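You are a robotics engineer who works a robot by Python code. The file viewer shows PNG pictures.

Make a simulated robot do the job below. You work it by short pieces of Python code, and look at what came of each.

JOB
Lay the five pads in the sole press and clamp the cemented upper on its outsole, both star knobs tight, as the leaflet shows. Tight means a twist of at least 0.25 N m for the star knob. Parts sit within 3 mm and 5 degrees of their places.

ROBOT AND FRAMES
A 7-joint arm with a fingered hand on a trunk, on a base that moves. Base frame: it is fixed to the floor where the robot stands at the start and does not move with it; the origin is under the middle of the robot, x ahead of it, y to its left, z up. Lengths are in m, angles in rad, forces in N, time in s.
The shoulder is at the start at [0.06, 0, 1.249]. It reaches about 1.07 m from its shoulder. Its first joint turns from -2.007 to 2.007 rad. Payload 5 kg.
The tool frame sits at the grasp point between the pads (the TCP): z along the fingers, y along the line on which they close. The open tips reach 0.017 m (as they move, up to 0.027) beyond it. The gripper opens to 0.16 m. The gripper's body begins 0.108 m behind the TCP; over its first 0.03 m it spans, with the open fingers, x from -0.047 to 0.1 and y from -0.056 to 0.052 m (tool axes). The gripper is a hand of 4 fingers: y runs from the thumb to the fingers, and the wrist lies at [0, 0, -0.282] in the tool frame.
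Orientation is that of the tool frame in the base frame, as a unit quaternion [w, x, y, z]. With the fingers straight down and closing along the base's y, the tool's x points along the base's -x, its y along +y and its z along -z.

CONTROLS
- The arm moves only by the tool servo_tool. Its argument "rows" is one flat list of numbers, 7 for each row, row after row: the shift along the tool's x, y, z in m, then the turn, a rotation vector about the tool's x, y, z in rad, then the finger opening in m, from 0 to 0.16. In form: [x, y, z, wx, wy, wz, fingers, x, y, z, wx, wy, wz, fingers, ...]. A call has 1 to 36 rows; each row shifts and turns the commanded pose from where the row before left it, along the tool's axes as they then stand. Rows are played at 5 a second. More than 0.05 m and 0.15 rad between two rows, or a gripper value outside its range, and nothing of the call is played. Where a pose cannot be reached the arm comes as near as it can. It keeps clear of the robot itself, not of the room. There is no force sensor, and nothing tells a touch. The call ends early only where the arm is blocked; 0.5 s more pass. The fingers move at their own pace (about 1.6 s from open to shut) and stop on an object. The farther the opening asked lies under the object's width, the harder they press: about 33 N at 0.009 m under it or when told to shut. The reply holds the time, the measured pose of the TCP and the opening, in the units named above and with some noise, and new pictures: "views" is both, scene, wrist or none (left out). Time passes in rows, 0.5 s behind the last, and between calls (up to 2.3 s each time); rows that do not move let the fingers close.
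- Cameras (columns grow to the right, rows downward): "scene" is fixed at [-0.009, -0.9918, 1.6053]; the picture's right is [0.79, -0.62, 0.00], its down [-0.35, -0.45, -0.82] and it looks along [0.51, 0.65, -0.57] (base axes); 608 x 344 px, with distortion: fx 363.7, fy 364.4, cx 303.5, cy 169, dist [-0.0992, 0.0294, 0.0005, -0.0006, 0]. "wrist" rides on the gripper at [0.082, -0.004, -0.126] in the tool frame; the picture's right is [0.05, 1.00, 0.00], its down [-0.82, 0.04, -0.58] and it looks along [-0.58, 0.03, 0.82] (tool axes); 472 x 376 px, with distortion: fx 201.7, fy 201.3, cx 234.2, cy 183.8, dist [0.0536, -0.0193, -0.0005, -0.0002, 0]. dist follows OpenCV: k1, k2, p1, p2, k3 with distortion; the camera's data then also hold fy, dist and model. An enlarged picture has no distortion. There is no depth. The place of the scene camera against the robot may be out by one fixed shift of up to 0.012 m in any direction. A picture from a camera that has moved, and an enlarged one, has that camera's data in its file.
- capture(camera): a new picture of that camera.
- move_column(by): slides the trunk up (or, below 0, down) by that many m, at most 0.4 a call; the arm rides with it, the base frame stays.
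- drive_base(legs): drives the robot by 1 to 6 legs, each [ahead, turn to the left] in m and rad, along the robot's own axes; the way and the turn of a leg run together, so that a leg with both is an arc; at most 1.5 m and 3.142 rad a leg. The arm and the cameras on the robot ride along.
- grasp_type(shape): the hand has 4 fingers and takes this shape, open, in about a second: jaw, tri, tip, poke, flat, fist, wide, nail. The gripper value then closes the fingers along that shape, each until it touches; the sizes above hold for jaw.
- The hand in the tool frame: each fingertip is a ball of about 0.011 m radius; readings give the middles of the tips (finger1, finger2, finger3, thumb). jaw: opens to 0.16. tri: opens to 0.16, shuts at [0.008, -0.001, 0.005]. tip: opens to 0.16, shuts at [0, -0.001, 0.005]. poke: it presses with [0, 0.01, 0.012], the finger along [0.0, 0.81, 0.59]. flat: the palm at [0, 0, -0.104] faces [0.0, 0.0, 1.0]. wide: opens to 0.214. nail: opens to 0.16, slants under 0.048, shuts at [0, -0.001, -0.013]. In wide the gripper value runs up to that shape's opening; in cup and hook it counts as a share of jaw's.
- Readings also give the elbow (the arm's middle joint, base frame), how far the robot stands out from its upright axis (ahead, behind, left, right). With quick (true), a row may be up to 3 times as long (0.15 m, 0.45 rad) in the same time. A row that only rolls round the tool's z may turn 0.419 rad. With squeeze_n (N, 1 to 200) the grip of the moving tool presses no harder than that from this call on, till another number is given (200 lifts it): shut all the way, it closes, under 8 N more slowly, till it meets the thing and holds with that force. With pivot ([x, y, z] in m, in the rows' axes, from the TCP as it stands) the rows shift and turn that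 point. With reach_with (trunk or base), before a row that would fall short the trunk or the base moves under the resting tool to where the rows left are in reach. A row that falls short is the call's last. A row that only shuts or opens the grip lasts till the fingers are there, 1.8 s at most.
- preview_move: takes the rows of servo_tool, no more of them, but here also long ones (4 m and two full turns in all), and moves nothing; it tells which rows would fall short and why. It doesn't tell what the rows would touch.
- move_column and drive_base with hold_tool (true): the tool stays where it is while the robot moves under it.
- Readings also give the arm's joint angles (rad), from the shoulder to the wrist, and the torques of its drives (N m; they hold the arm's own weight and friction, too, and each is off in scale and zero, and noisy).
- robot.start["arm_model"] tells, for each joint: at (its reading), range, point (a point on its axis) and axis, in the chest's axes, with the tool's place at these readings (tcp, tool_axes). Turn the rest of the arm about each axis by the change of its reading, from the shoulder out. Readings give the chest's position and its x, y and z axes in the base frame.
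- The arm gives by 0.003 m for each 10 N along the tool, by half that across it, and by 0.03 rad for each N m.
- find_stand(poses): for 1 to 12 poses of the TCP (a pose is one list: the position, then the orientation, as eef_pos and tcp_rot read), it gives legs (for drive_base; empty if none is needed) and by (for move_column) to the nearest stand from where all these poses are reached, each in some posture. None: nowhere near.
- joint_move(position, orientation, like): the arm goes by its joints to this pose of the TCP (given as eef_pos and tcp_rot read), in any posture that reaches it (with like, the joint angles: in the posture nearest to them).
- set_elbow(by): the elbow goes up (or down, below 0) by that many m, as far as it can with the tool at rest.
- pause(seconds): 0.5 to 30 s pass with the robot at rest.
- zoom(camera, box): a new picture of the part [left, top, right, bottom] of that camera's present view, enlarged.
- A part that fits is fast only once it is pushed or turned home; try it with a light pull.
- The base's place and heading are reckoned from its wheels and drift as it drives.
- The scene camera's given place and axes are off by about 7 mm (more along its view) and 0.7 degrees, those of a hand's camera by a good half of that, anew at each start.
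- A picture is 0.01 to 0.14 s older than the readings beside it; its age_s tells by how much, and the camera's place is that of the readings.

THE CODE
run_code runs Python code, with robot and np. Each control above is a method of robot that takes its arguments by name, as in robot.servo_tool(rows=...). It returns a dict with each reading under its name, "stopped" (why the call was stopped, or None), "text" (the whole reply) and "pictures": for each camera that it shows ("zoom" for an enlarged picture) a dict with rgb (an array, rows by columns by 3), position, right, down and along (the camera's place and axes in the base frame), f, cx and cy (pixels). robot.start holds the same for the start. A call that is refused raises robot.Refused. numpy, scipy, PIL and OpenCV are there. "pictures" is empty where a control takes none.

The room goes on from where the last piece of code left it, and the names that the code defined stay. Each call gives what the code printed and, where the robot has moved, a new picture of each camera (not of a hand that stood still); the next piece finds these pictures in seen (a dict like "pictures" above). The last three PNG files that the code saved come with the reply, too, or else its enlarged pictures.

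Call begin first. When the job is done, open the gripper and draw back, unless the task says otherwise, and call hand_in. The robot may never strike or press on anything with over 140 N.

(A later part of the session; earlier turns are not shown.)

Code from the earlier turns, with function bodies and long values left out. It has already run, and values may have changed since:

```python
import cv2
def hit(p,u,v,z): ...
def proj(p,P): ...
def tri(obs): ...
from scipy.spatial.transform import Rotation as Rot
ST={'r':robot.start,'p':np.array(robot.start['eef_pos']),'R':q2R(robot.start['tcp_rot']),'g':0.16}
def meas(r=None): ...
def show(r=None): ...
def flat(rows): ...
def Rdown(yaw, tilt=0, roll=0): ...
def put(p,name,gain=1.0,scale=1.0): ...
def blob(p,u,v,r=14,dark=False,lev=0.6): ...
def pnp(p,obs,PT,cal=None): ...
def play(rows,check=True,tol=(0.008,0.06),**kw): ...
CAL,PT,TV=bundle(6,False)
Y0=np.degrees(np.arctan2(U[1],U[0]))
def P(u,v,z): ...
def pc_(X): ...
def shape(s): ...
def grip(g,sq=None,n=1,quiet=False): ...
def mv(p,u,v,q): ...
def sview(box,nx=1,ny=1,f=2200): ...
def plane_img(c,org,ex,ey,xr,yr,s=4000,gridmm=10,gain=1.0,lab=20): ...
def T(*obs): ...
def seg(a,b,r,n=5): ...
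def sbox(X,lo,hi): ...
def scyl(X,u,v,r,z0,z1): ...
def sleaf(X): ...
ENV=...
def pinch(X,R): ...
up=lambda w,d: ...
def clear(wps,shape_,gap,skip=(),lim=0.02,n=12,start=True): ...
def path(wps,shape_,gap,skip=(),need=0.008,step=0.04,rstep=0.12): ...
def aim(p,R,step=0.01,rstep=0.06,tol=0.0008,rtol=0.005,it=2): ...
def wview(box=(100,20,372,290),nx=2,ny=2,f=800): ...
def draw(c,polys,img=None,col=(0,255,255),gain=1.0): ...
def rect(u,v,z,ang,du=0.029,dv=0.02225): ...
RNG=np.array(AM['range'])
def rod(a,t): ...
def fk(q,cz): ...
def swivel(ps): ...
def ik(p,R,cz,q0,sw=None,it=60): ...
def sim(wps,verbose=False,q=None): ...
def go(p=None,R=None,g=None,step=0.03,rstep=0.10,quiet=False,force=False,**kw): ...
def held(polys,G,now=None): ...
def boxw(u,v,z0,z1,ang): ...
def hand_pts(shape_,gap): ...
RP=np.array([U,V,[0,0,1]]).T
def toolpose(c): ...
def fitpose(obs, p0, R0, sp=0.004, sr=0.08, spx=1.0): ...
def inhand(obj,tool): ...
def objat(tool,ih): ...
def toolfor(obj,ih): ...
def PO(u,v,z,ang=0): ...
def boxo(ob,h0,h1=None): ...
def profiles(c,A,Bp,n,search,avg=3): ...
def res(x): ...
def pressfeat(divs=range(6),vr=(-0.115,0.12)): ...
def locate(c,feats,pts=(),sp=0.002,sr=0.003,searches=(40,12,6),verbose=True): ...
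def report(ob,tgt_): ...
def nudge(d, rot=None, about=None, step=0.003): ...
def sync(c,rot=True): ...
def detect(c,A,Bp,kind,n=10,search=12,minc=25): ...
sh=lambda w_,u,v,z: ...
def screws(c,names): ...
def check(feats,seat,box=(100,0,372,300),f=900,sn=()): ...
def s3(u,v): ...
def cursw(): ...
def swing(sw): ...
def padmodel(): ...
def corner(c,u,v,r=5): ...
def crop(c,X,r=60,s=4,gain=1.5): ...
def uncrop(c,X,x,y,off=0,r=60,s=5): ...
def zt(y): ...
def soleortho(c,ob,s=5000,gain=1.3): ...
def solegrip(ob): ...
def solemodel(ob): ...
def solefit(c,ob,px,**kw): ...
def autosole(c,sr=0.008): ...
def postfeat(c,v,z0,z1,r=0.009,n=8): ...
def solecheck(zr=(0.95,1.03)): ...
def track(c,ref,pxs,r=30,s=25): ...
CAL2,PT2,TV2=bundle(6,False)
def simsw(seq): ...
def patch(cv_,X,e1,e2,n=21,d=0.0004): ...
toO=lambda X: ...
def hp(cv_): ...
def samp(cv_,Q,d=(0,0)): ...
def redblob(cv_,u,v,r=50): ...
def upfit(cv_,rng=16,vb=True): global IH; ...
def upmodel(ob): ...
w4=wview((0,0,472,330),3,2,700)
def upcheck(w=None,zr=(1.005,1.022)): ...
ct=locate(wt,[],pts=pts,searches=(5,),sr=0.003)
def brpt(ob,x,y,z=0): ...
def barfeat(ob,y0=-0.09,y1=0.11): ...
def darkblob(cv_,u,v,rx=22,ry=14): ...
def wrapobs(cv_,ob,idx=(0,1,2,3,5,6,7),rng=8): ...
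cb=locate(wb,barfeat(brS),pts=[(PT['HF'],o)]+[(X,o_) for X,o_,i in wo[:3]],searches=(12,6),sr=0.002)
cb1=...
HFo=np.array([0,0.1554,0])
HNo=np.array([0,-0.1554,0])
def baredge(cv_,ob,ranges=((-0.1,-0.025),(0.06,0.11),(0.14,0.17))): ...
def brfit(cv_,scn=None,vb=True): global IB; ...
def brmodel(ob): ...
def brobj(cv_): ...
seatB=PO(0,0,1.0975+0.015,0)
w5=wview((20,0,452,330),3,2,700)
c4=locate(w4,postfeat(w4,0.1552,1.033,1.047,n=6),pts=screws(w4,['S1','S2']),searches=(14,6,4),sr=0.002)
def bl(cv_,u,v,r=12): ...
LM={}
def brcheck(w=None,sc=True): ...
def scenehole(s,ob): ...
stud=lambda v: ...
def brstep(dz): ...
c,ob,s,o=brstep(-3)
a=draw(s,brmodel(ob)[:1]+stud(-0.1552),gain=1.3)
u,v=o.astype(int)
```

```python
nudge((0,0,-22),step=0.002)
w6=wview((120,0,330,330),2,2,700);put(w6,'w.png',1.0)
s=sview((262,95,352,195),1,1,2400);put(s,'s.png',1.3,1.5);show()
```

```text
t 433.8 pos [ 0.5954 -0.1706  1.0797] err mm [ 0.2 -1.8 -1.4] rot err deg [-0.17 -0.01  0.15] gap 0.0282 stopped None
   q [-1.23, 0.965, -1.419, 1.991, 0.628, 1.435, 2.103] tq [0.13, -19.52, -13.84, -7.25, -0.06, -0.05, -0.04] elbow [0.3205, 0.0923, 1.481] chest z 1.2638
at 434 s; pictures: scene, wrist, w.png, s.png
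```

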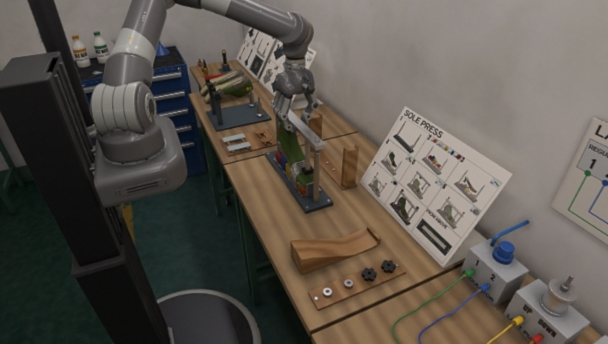

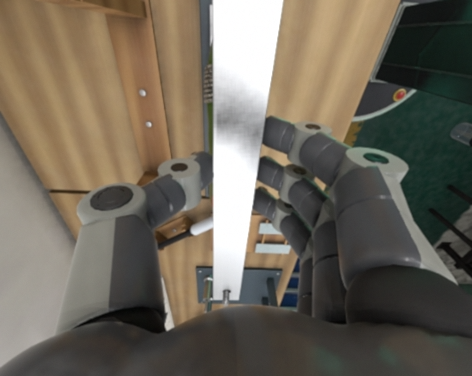

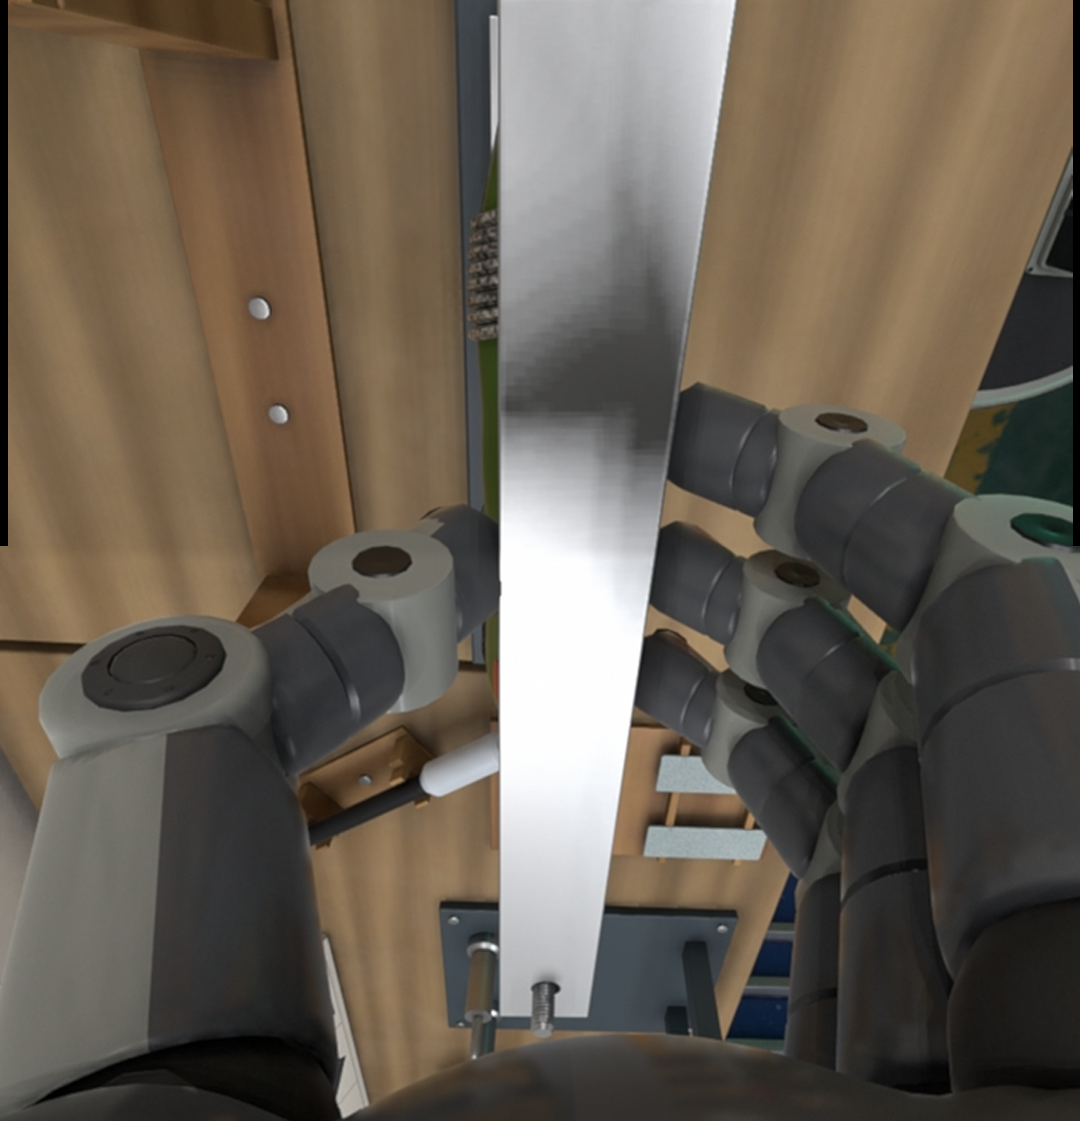

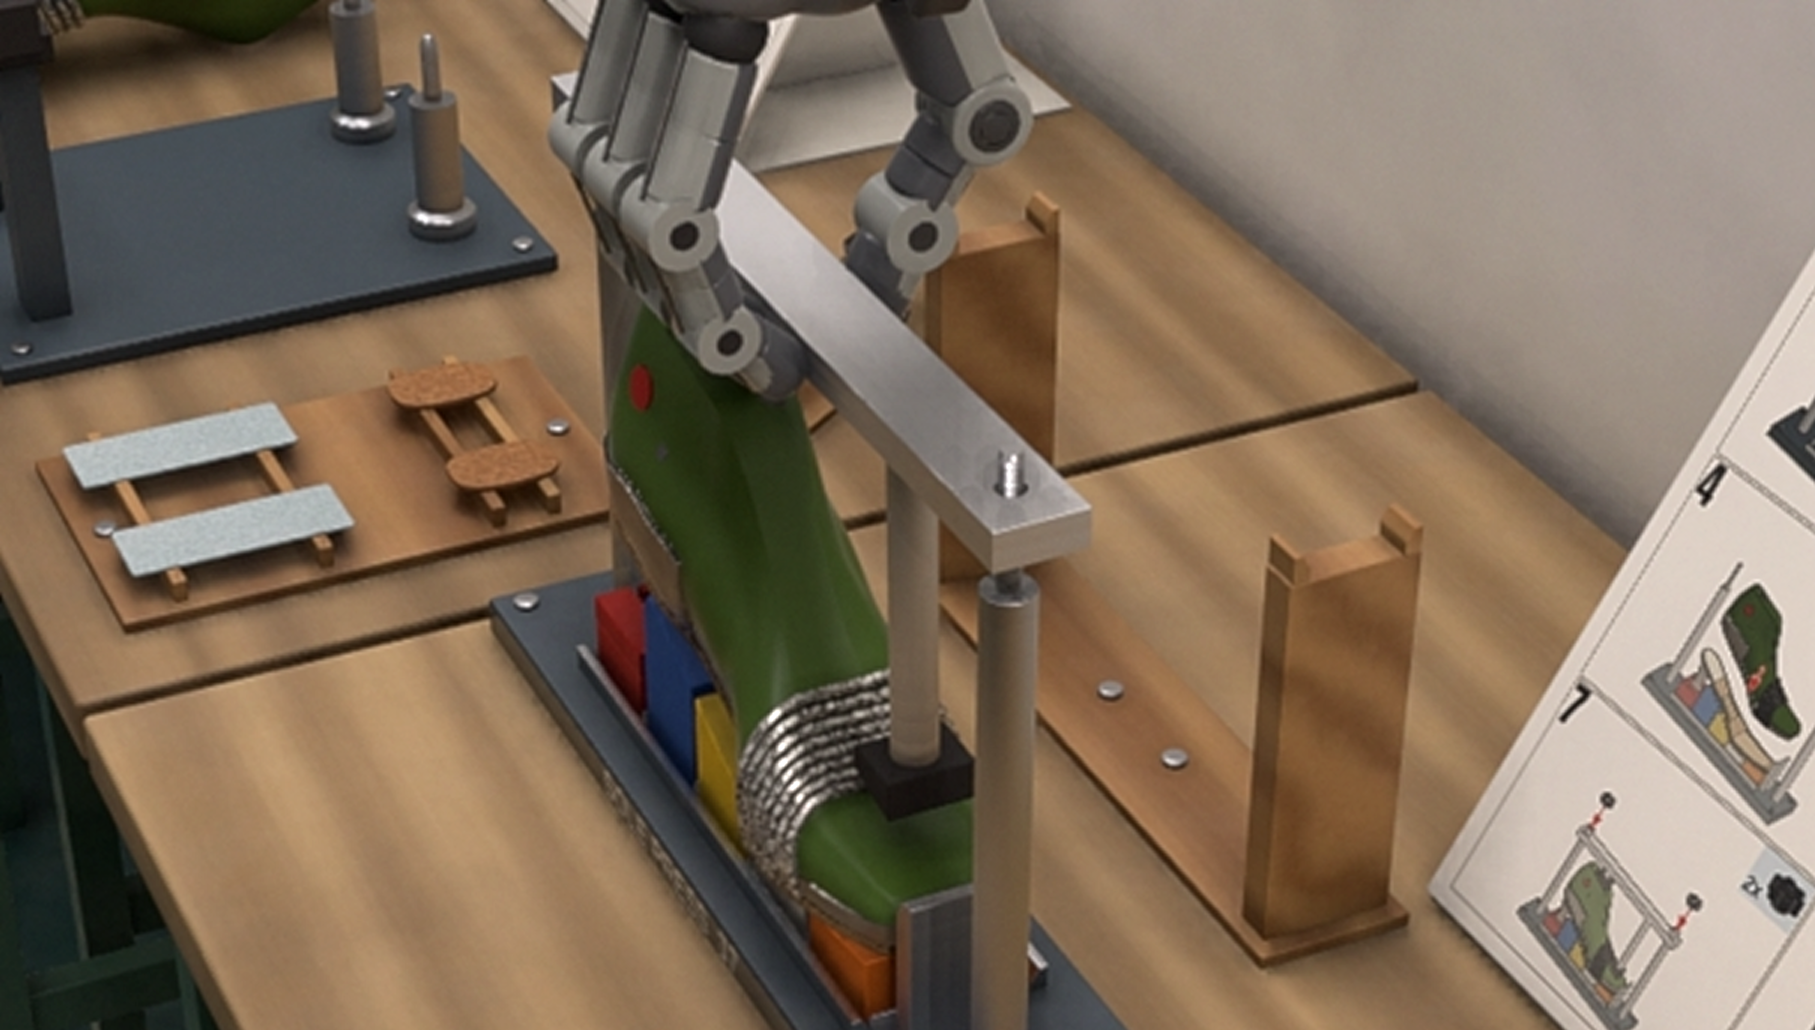

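```python
def subtrack(cv_,ref,px,r=18,s_=30):
    u,v=px;g=lambda im:cv2.GaussianBlur(cv2.cvtColor(im,cv2.COLOR_RGB2GRAY).astype(np.float32),(0,0),1)
    t=cv2.getRectSubPix(g(ref['rgb']),(2*r+1,2*r+1),(float(u),float(v)));u2=u-ref['cx']+cv_['cx'];v2=v-ref['cy']+cv_['cy']
    a=cv2.getRectSubPix(g(cv_['rgb']),(2*(r+s_)+1,2*(r+s_)+1),(float(u2),float(v2)))
    m=cv2.matchTemplate(a,t,cv2.TM_CCOEFF_NORMED);y,x=np.unravel_index(m.argmax(),m.shape);y=min(max(y,1),2*s_-1);x=min(max(x,1),2*s_-1)
    f=lambda a,b,c:0.5*(a-c)/(a-2*b+c)
    return np.round([x-s_+f(*m[y,x-1:x+2]),y-s_+f(*m[y-1:y+2,x]),m.max()],2)
sR=s;zz=0
for dz in (-6,-3,-3):
    nudge((0,0,dz),step=0.002);zz+=dz
    s=sview((262,95,352,195),1,1,2400);w_=wview((120,0,330,330),2,2,700)
    print(zz,'corner',subtrack(s,sR,(992/1.5,540/1.5),12),'foot',subtrack(s,sR,(880/1.5,765/1.5),12),'wrap',subtrack(s,sR,(790/1.5,790/1.5),14,8),'finger',subtrack(s,sR,(730/1.5,343/1.5),14),'wrist end',subtrack(w_,w6,(582,1012),9,10),ST['r']['joint torques'][1:4])
put(s,'s.png',1.3,1.5)
```

```text
-6 corner [-0.36 12.08  0.99] foot [-0.26 10.18  0.99] wrap [-0.01  0.01  1.  ] finger [-0.21 11.15  1.  ] wrist end [0.06 0.   1.  ] [-20.17, -14.03, -6.59]
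-9 corner [-2.74 17.16  0.99] foot [-2.03 14.42  0.99] wrap [-0.01  0.02  1.  ] finger [-1.25 16.2   1.  ] wrist end [-0.81  0.09  1.  ] [-20.27, -14.15, -6.77]
-12 corner [-1.77 21.92  0.99] foot [-0.2  18.78  0.99] wrap [-0.01  0.02  1.  ] finger [-0.3  20.82  1.  ] wrist end [ 0.07 -0.14  1.  ] [-19.83, -13.65, -7.11]
at 436 s; pictures: scene, wrist, s.png
```

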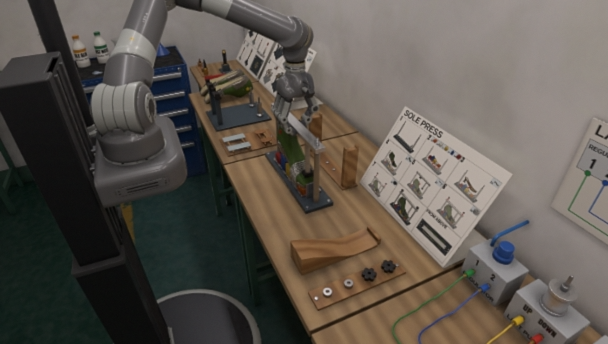

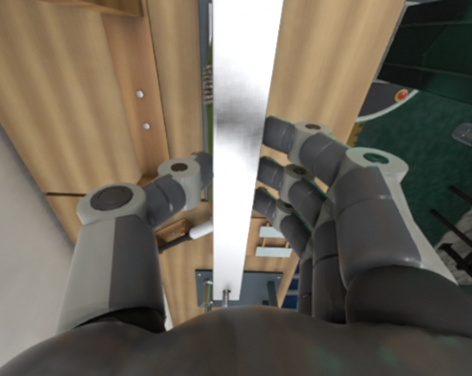

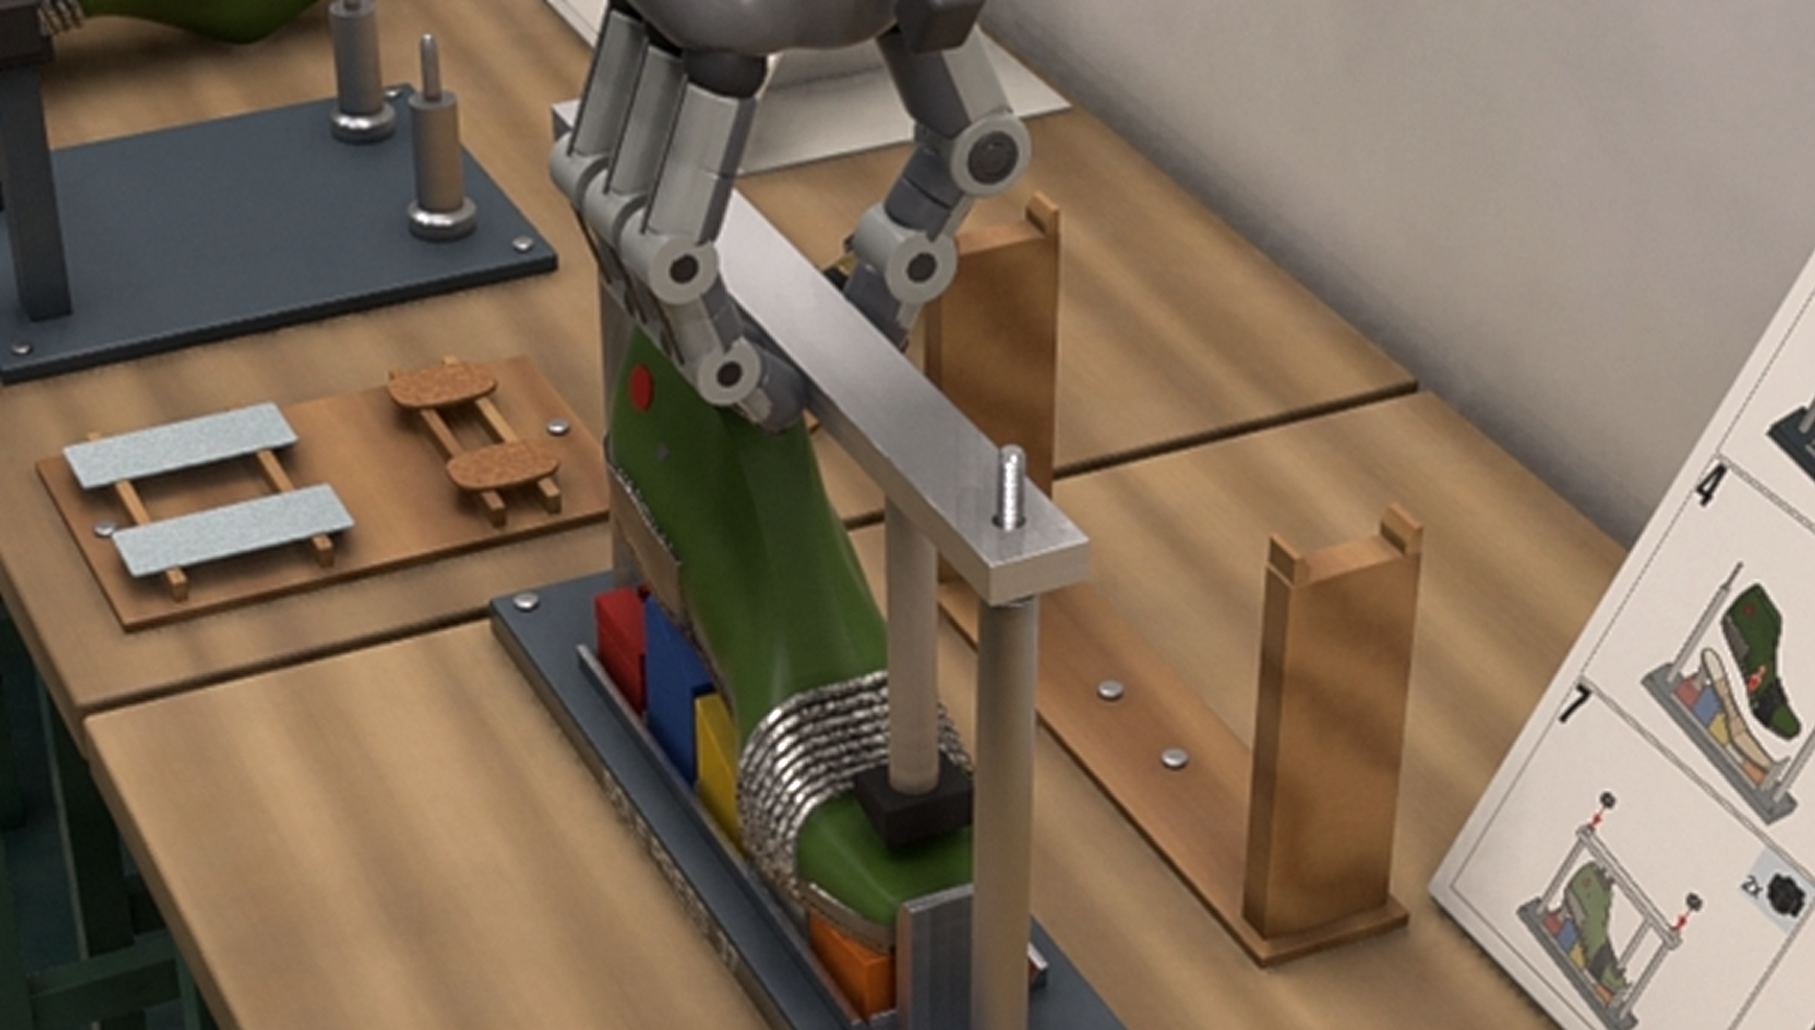

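```python
sR2=s;last=0
for i in range(5):
    nudge((0,0,-2.5),step=0.002);zz-=2.5
    s=sview((262,95,352,195),1,1,2400);w_=wview((120,0,330,330),2,2,700)
    a=subtrack(s,sR2,(990/1.5,572/1.5),12);we=subtrack(w_,w6,(582,1012),9,10)
    print(zz,'corner',a,'foot',subtrack(s,sR2,(880/1.5,793/1.5),12),'wrap',subtrack(s,sR,(790/1.5,790/1.5),14,8),'finger',subtrack(s,sR2,(730/1.5,374/1.5),14),'wrist end',we,ST['r']['joint torques'][1:4])
    if a[1]-last<2.5 or abs(we[1])>1.5: break
    last=a[1]
put(s,'s.png',1.3,1.5);show()
```

```text
-14.5 corner [1.11 4.05 0.99] foot [0.28 2.82 1.  ] wrap [-0.01  0.02  1.  ] finger [0.74 3.97 1.  ] wrist end [-0.13 -0.12  1.  ] [-20.25, -13.89, -6.55]
-17.0 corner [-0.19  9.14  0.99] foot [-1.61  7.52  0.99] wrap [-0.01  0.01  1.  ] finger [-0.54  9.27  0.99] wrist end [-0.74 -0.78  1.  ] [-19.81, -13.41, -6.6]
-19.5 corner [ 1.19 16.76  0.97] foot [-1.73 12.9   0.97] wrap [0.06 0.33 0.97] finger [ 0.35 14.78  0.99] wrist end [-0.33  1.89  1.  ] [-20.1, -13.73, -6.83]
t 438.3 pos [ 0.594  -0.1709  1.061 ] err mm [-1.2 -2.1 -0.6] rot err deg [-0.17 -0.01  0.15] gap 0.028 stopped None
   q [-1.22, 0.99, -1.389, 2.004, 0.675, 1.407, 2.094] tq [0.02, -20.1, -13.73, -6.83, -0.05, 0.03, -0.06] elbow [0.3262, 0.0939, 1.4687] chest z 1.2638
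at 438 s; pictures: scene, wrist, s.png
```

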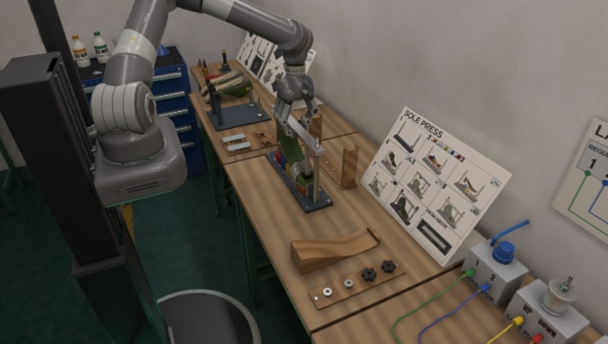

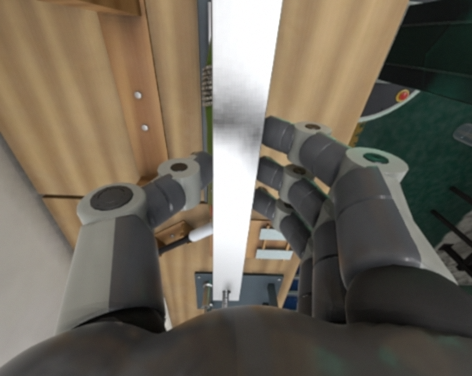

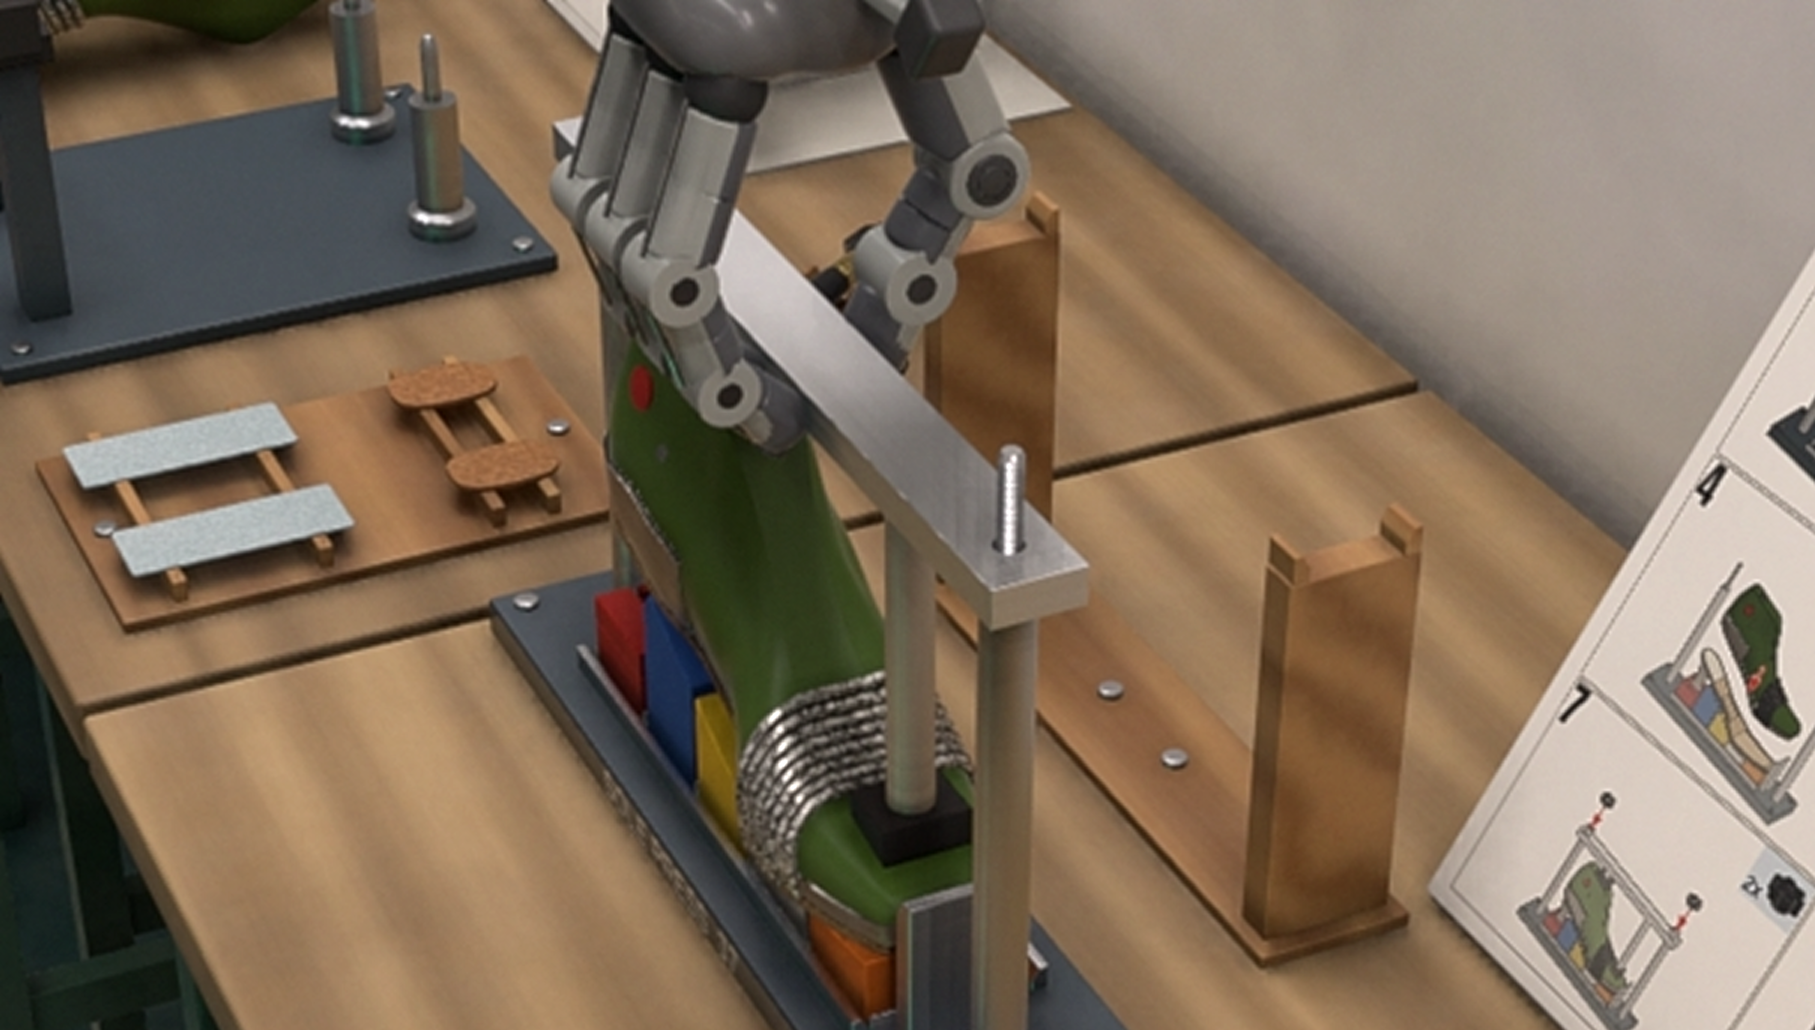

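```python
sR3=s
nudge((0,0,-1.5),step=0.002)
def rep():
    s=sview((262,95,352,195),1,1,2400);w_=wview((120,0,330,330),2,2,700)
    print('corner',subtrack(s,sR3,(992/1.5,597/1.5),12),'farcorner',subtrack(s,sR3,(558/1.5,128/1.5),6,6),'foot',subtrack(s,sR3,(878/1.5,815/1.5),12),'wrap',subtrack(s,sR,(790/1.5,790/1.5),14,8),'dot',subtrack(s,sR3,(642/1.5,390/1.5),10,6),'wrist end',subtrack(w_,w6,(582,1012),9,10),ST['r']['joint torques'][1:4]);return s
s=rep()
grip(0.0,sq=8,n=2);grip(0.04);grip(0.06)
s=rep();put(s,'s.png',1.3,1.5);show()
```

```text
corner [1.72 1.01 0.98] farcorner [2.05 0.05 1.  ] foot [1.62 1.22 0.97] wrap [0.97 1.99 0.99] dot [0.83 0.96 0.98] wrist end [-0.81  2.18  1.  ] [-20.31, -13.54, -6.99]
gap 0.0278 tips [[0.0301, 0.0238, 0.0059], [-0.0008, 0.0236, 0.0059], [-0.0307, 0.0246, 0.0064], [0.0004, -0.027, 0.0037]]
gap 0.0398 tips [[0.0299, 0.0302, 0.0065], [-0.0001, 0.0318, 0.0067], [-0.0299, 0.0295, 0.0058], [-0.0003, -0.032, 0.0038]]
gap 0.0594 tips [[0.0301, 0.0397, 0.0063], [-0.0001, 0.0405, 0.0056], [-0.0302, 0.0405, 0.0061], [-0.0003, -0.042, 0.0044]]
corner [1.93 1.04 0.98] farcorner [-1.46 -6.9   0.52] foot [1.33 0.82 0.97] wrap [0.86 1.9  0.99] dot [-7.94  8.06 -0.23] wrist end [-2.61  4.27  0.99] [-19.11, -11.59, -5.91]
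t 441.7 pos [ 0.5934 -0.1713  1.0606] err mm [-1.8 -2.5  0.5] rot err deg [-0.26 -0.08  0.15] gap 0.0594 stopped None
   q [-1.216, 0.991, -1.388, 2.002, 0.679, 1.405, 2.093] tq [-0.07, -19.11, -11.59, -5.91, -0.04, 0.03, 0.0] elbow [0.327, 0.0904, 1.465] chest z 1.2639
at 442 s; pictures: scene, wrist, s.png
```

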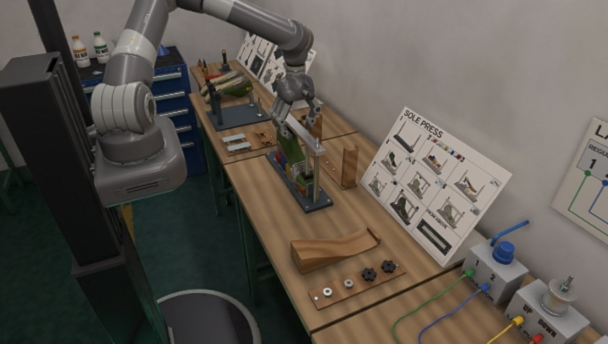

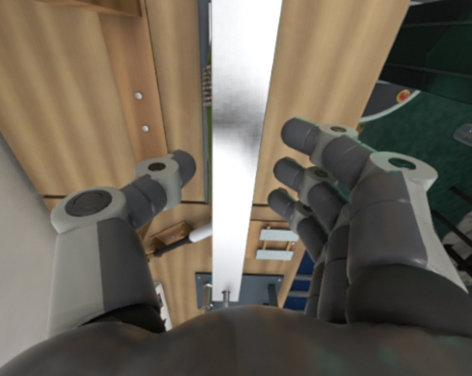

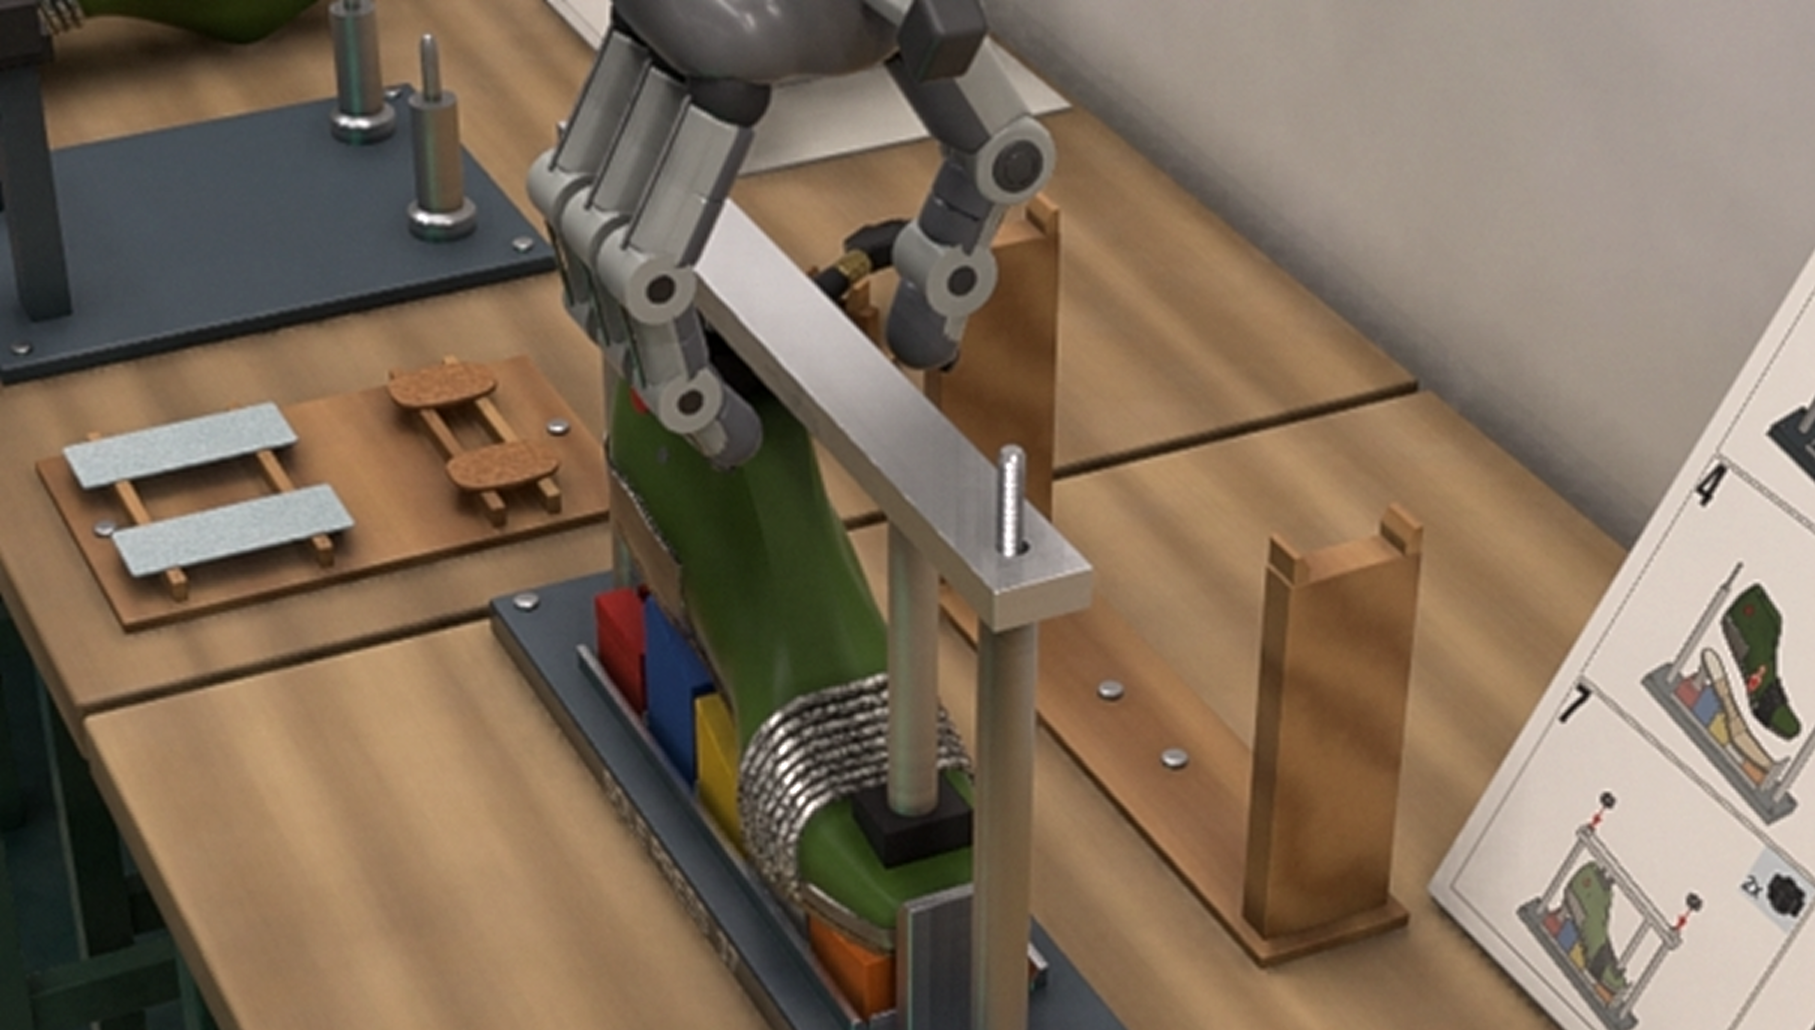

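```python
ENV.pop('bridge')
ENV['bar']=lambda X:sbox(X,(-0.016,-0.175,1.051),(0.016,0.175,1.066))
go(ST['p']+[0,0,0.10],step=0.02,quiet=True)
A0=(P(0,-0.1552,1.16),Rdown(Y0+90,0))
go(*A0,g=0.1);print(cursw())
cz=ST['r']['chest position'][2]
simsw([(A0[0],Rdown(Y0+y,0)) for y in (45,90,135,180,225,270,315,360,405,360,315,270,225,180,135,90,45)])
print(RNG)
def rollrows(ang,dz=0,g=None,step=0.4,about=None):
    n=int(np.ceil(abs(ang)/step));g=ST['g'] if g is None else g;a=ang/n
    t=np.zeros(3) if about is None else about-Rot.from_rotvec([0,0,a]).as_matrix()@about
    return [[t[0],t[1],dz/n,0,0,a,g] for i in range(n)]
r=robot.preview_move(rows=flat(rollrows(-np.radians(290))));print(r['text'])
```

```text
t 444.7 pos [ 0.5609 -0.3142  1.1607] err mm [-1.5 -1.3  0.7] rot err deg [-0.14  0.18  0.5 ] gap 0.0992 stopped None
   q [-0.981, 0.773, -1.489, 1.939, 0.387, 1.491, 1.895] tq [0.41, -15.58, -10.68, -7.92, 0.05, 0.06, 0.04] elbow [0.3401, -0.0032, 1.538] chest z 1.2639
   predicted [-0.98  0.77 -1.49  1.94  0.39  1.49  1.91]
48.044829817046704
   [  -0. -155. 1160.] [-0.99  0.99 -1.64  1.94  0.48  1.71  2.46] sw 63 margin [0.54 7.  ] q6 1.52
   [  -0. -155. 1160.] [-0.98  0.78 -1.49  1.94  0.39  1.49  1.9 ] sw 48 margin [0.62 7.  ] q6 1.49
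   [  -0. -155. 1160.] [-0.93  0.58 -1.31  1.94  0.25  1.32  1.34] sw 34 margin [0.63 4.  ] q6 1.32
   [  -0. -155. 1160.] [-0.81  0.43 -1.1   1.94  0.1   1.23  0.74] sw 23 margin [0.63 4.  ] q6 1.23
   [  -0. -155. 1160.] [-0.67  0.34 -0.9   1.94 -0.01  1.18  0.08] sw 16 margin [0.63 4.  ] q6 1.18
   [  -0. -155. 1160.] [-0.53  0.3  -0.73  1.94 -0.08  1.16 -0.63] sw 12 margin [0.61 2.  ] q6 1.16
   [  -0. -155. 1160.] [-0.41  0.27 -0.59  1.94 -0.13  1.15 -1.36] sw 9 margin [0.59 2.  ] q6 1.15
   [  -0. -155. 1160.] [-0.3   0.26 -0.46  1.94 -0.18  1.15 -2.11] sw 7 margin [0.57 2.  ] q6 1.15
   [  -0. -155. 1160.] [-0.2   0.24 -0.34  1.94 -0.21  1.14 -2.86] sw 5 margin [0.14 7.  ] q6 1.14
   [  -0. -155. 1160.] [-0.3   0.26 -0.46  1.94 -0.18  1.15 -2.11] sw 7 margin [0.25 7.  ] q6 1.14
   [  -0. -155. 1160.] [-0.41  0.27 -0.58  1.94 -0.14  1.15 -1.36] sw 9 margin [0.57 2.  ] q6 1.15
   [  -0. -155. 1160.] [-0.53  0.3  -0.72  1.94 -0.08  1.16 -0.63] sw 12 margin [0.59 2.  ] q6 1.15
   [  -0. -155. 1160.] [-0.66  0.34 -0.89  1.94 -0.01  1.18  0.08] sw 16 margin [0.62 2.  ] q6 1.16
   [  -0. -155. 1160.] [-0.8   0.42 -1.08  1.94  0.09  1.22  0.76] sw 22 margin [0.63 4.  ] q6 1.18
   [  -0. -155. 1160.] [-0.92  0.55 -1.28  1.94  0.23  1.31  1.37] sw 32 margin [0.63 4.  ] q6 1.23
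   [  -0. -155. 1160.] [-0.98  0.75 -1.47  1.94  0.37  1.47  1.93] sw 46 margin [0.63 4.  ] q6 1.33
   [  -0. -155. 1160.] [-0.99  0.96 -1.62  1.94  0.47  1.68  2.5 ] sw 61 margin [0.51 7.  ] q6 1.49
[[-1.9548  1.9548]
 [-0.3142  2.7053]
 [-2.5656  2.5656]
 [ 0.0349  2.5656]
 [-2.8623  2.8623]
 [-2.8623  2.8623]
 [-3.002   3.002 ]]
every row is in reach
fingertips at the last pose, as now bent (base frame): [[0.524, -0.26, 1.153], [0.554, -0.256, 1.154], [0.584, -0.252, 1.154], [0.57, -0.377, 1.156]]
at 445 s; pictures: scene, wrist
```

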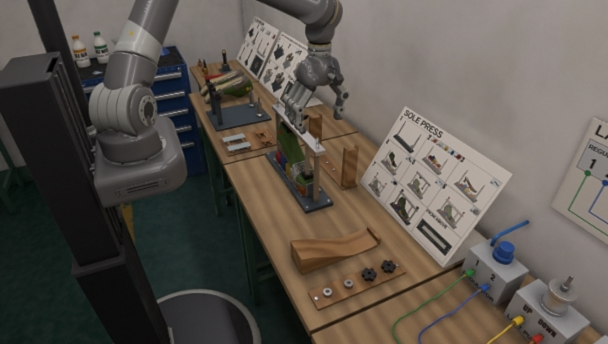

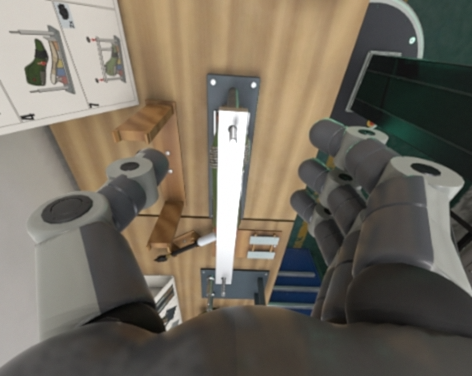

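```python
go(P(0,-0.1552,1.125),g=0.06,quiet=True)
RO=[]
def tipview(box=(200,140,275,215),f=1200): return wview(box,1,1,f)
for i in range(7):
    if i: play(rollrows(-np.radians(45)))
    w_=tipview();RO.append(w_);p_,R_=meas()
    print(90+45*i,'q',ST['r']['joint angles'],'err',np.round(RP.T@(p_-ST['p'])*1000,1),np.round(np.degrees(RP.T@Rot.from_matrix(R_@ST['R'].T).as_rotvec()),2),'tq7',ST['r']['joint torques'][6],'t',ST['r']['time_s'])
def tool2px(cv_,X):
    p_,R_=toolpose(cv_);return proj(cv_,p_+np.array(X)@R_.T)
ims=[]
for w_ in RO:
    a=w_['rgb'].copy();u,v=tool2px(w_,[[0,0,0.0275]])[0];cv2.circle(a,(int(u),int(v)),3,(0,255,255),-1);ims.append(cv2.getRectSubPix(a,(300,400),(float(u),float(v))))
ims.append(ims[0]*0);put(np.vstack([np.hstack(ims[:4]),np.hstack(ims[4:])]),'w.png')
```

```text
90 q [-0.953, 0.82, -1.438, 1.977, 0.478, 1.422, 1.881] err [-1.3 -1.4 -1.9] [-0.34  0.12  0.34] tq7 0.08 t 445.5
135 q [-0.881, 0.623, -1.257, 1.976, 0.34, 1.251, 1.302] err [-0.4 -2.6 -0.5] [-0.08  0.14  0.71] tq7 0.02 t 446.4
180 q [-0.757, 0.476, -1.044, 1.976, 0.183, 1.143, 0.71] err [-0.3 -2.2 -0.6] [-0.24  0.09  0.78] tq7 0.01 t 447.3
225 q [-0.6, 0.386, -0.829, 1.976, 0.058, 1.082, 0.073] err [ 0.2 -2.9 -0.6] [-0.15 -0.21  0.36] tq7 0.0 t 448.1
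270 q [-0.468, 0.337, -0.66, 1.981, -0.024, 1.052, -0.627] err [-0.7 -3.4  0.6] [-0.12 -0.34  0.5 ] tq7 0.02 t 448.9
315 q [-0.314, 0.309, -0.48, 1.979, -0.094, 1.038, -1.346] err [ 0.5 -1.7 -0.4] [ 0.01 -0.36  0.61] tq7 0.08 t 449.8
360 q [-0.211, 0.295, -0.363, 1.979, -0.145, 1.035, -2.087] err [ 2.  -3.5 -0. ] [ 0.03 -0.23  0.55] tq7 0.02 t 450.7
at 451 s; pictures: scene, wrist, w.png
```

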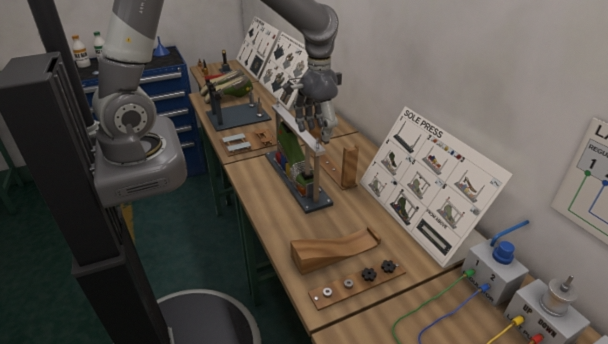

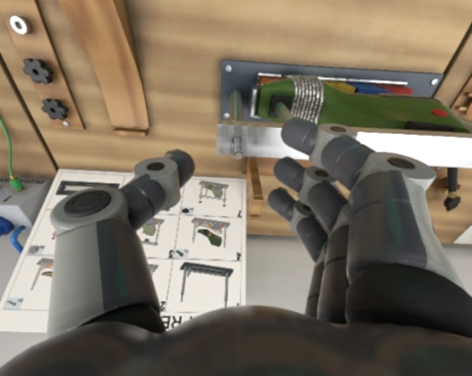

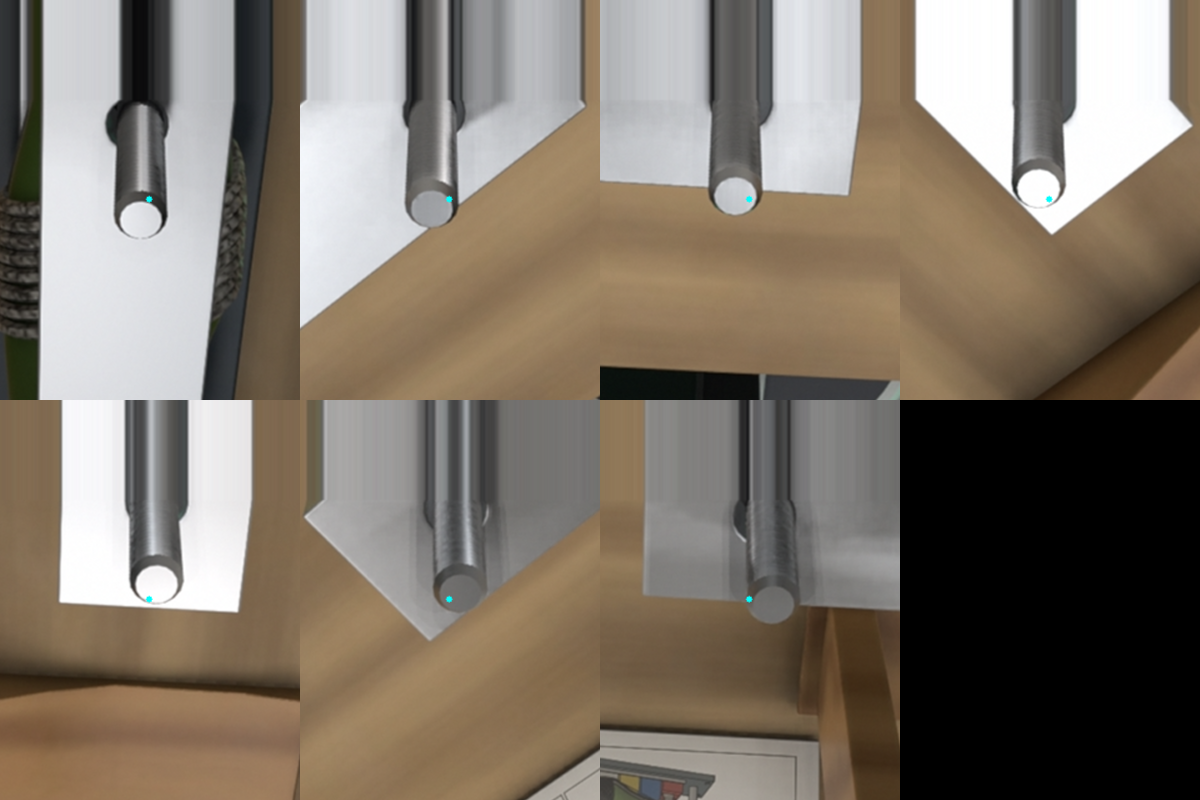

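```python
ST['p']=ST['p']+RP@np.array([-0.0009,-0.0028,-0.0005])
SV=(P(-0.085,0.02,0.985),Rdown(Y0+360,25))
wps=[(P(-0.10,-0.155,1.14),Rdown(Y0+360,0)),(P(-0.09,0.02,1.10),Rdown(Y0+360,10)),SV]
simsw(wps);print(clear(wps,'jaw',0.16,lim=0.05))
```

```text
[-100. -155. 1140.] [-0.25  0.03 -0.39  2.25 -0.25  1.   -1.99] sw 1 margin [0.31 4.  ] q6 1.0
   [ -90.   20. 1100.] [-0.52  0.07 -0.16  2.35 -0.26  0.65 -1.31] sw 1 margin [0.21 4.  ] q6 0.65
   [-85.  20. 985.] [-1.19  0.47 -0.78  2.57 -0.53 -0.23 -0.39] sw 19 margin [-0.01  4.  ] q6 0.02
clear: {'sole': (30.0, 'f3', 2, 1.0), 'upper': (12.3, 'f3', 2, 1.0), 'bar': (30.3, 'f3', 2, 0.45)}
0.012275056818456313
at 451 s; pictures: none, as the robot has not moved
```

```python
for SV in [(P(-0.10,0.02,0.96),Rdown(Y0+360,5)),(P(-0.105,0.02,0.96),Rdown(Y0+360,0)),(P(-0.11,0.02,0.97),Rdown(Y0+360,-5))]:
    wps=[(P(-0.10,-0.155,1.14),Rdown(Y0+360,0)),(P(-0.11,0.02,1.12),Rdown(Y0+360,0)),SV]
    mm,m6,q=sim(wps);cl=clear(wps,'jaw',0.16,lim=0.05);print(mm,m6,q,cl)
    if mm[0]>0.1 and m6>0.4 and cl>0.018: break
else: raise SystemExit
go(*wps[0],g=0.16,quiet=True);go(*wps[1],quiet=True);go(*wps[2],step=0.02)
ws=wview((60,40,412,290),3,2,800);put(ws,'w.png',1.2)
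```

```text
clear: {'sole': (28.6, 'f3', 2, 1.0), 'upper': (26.6, 'f3', 2, 1.0), 'bar': (33.3, 'palm', 2, 1.0)}
(0.2020721650858217, 4) 0.3015687688184632 [-0.4681  0.439  -0.1254  2.3636  0.0155  0.3016 -1.3854] 0.026591224600761656
clear: {'sole': (34.0, 'f3', 2, 1.0), 'upper': (30.0, 'f3', 2, 1.0), 'bar': (27.1, 'palm', 2, 1.0)}
(0.2515452719211839, 4) 0.4361016707392779 [-0.4396  0.4605 -0.1144  2.31    0.0283  0.4361 -1.4812] 0.027107950630558875
t 455.9 pos [ 0.499  -0.1182  0.96  ] err mm [ 0.1  0.6 -0. ] rot err deg [-0.24 -0.09  0.32] gap 0.1584 stopped None
   q [-0.436, 0.463, -0.106, 2.309, 0.014, 0.431, -1.464] tq [0.74, -18.82, -0.18, -5.41, 0.12, -0.04, -0.12] elbow [0.316, -0.1177, 1.5929] chest z 1.2635
   predicted [-0.42  0.46 -0.09  2.31  0.    0.43 -1.46]
at 456 s; pictures: scene, wrist, w.png
```

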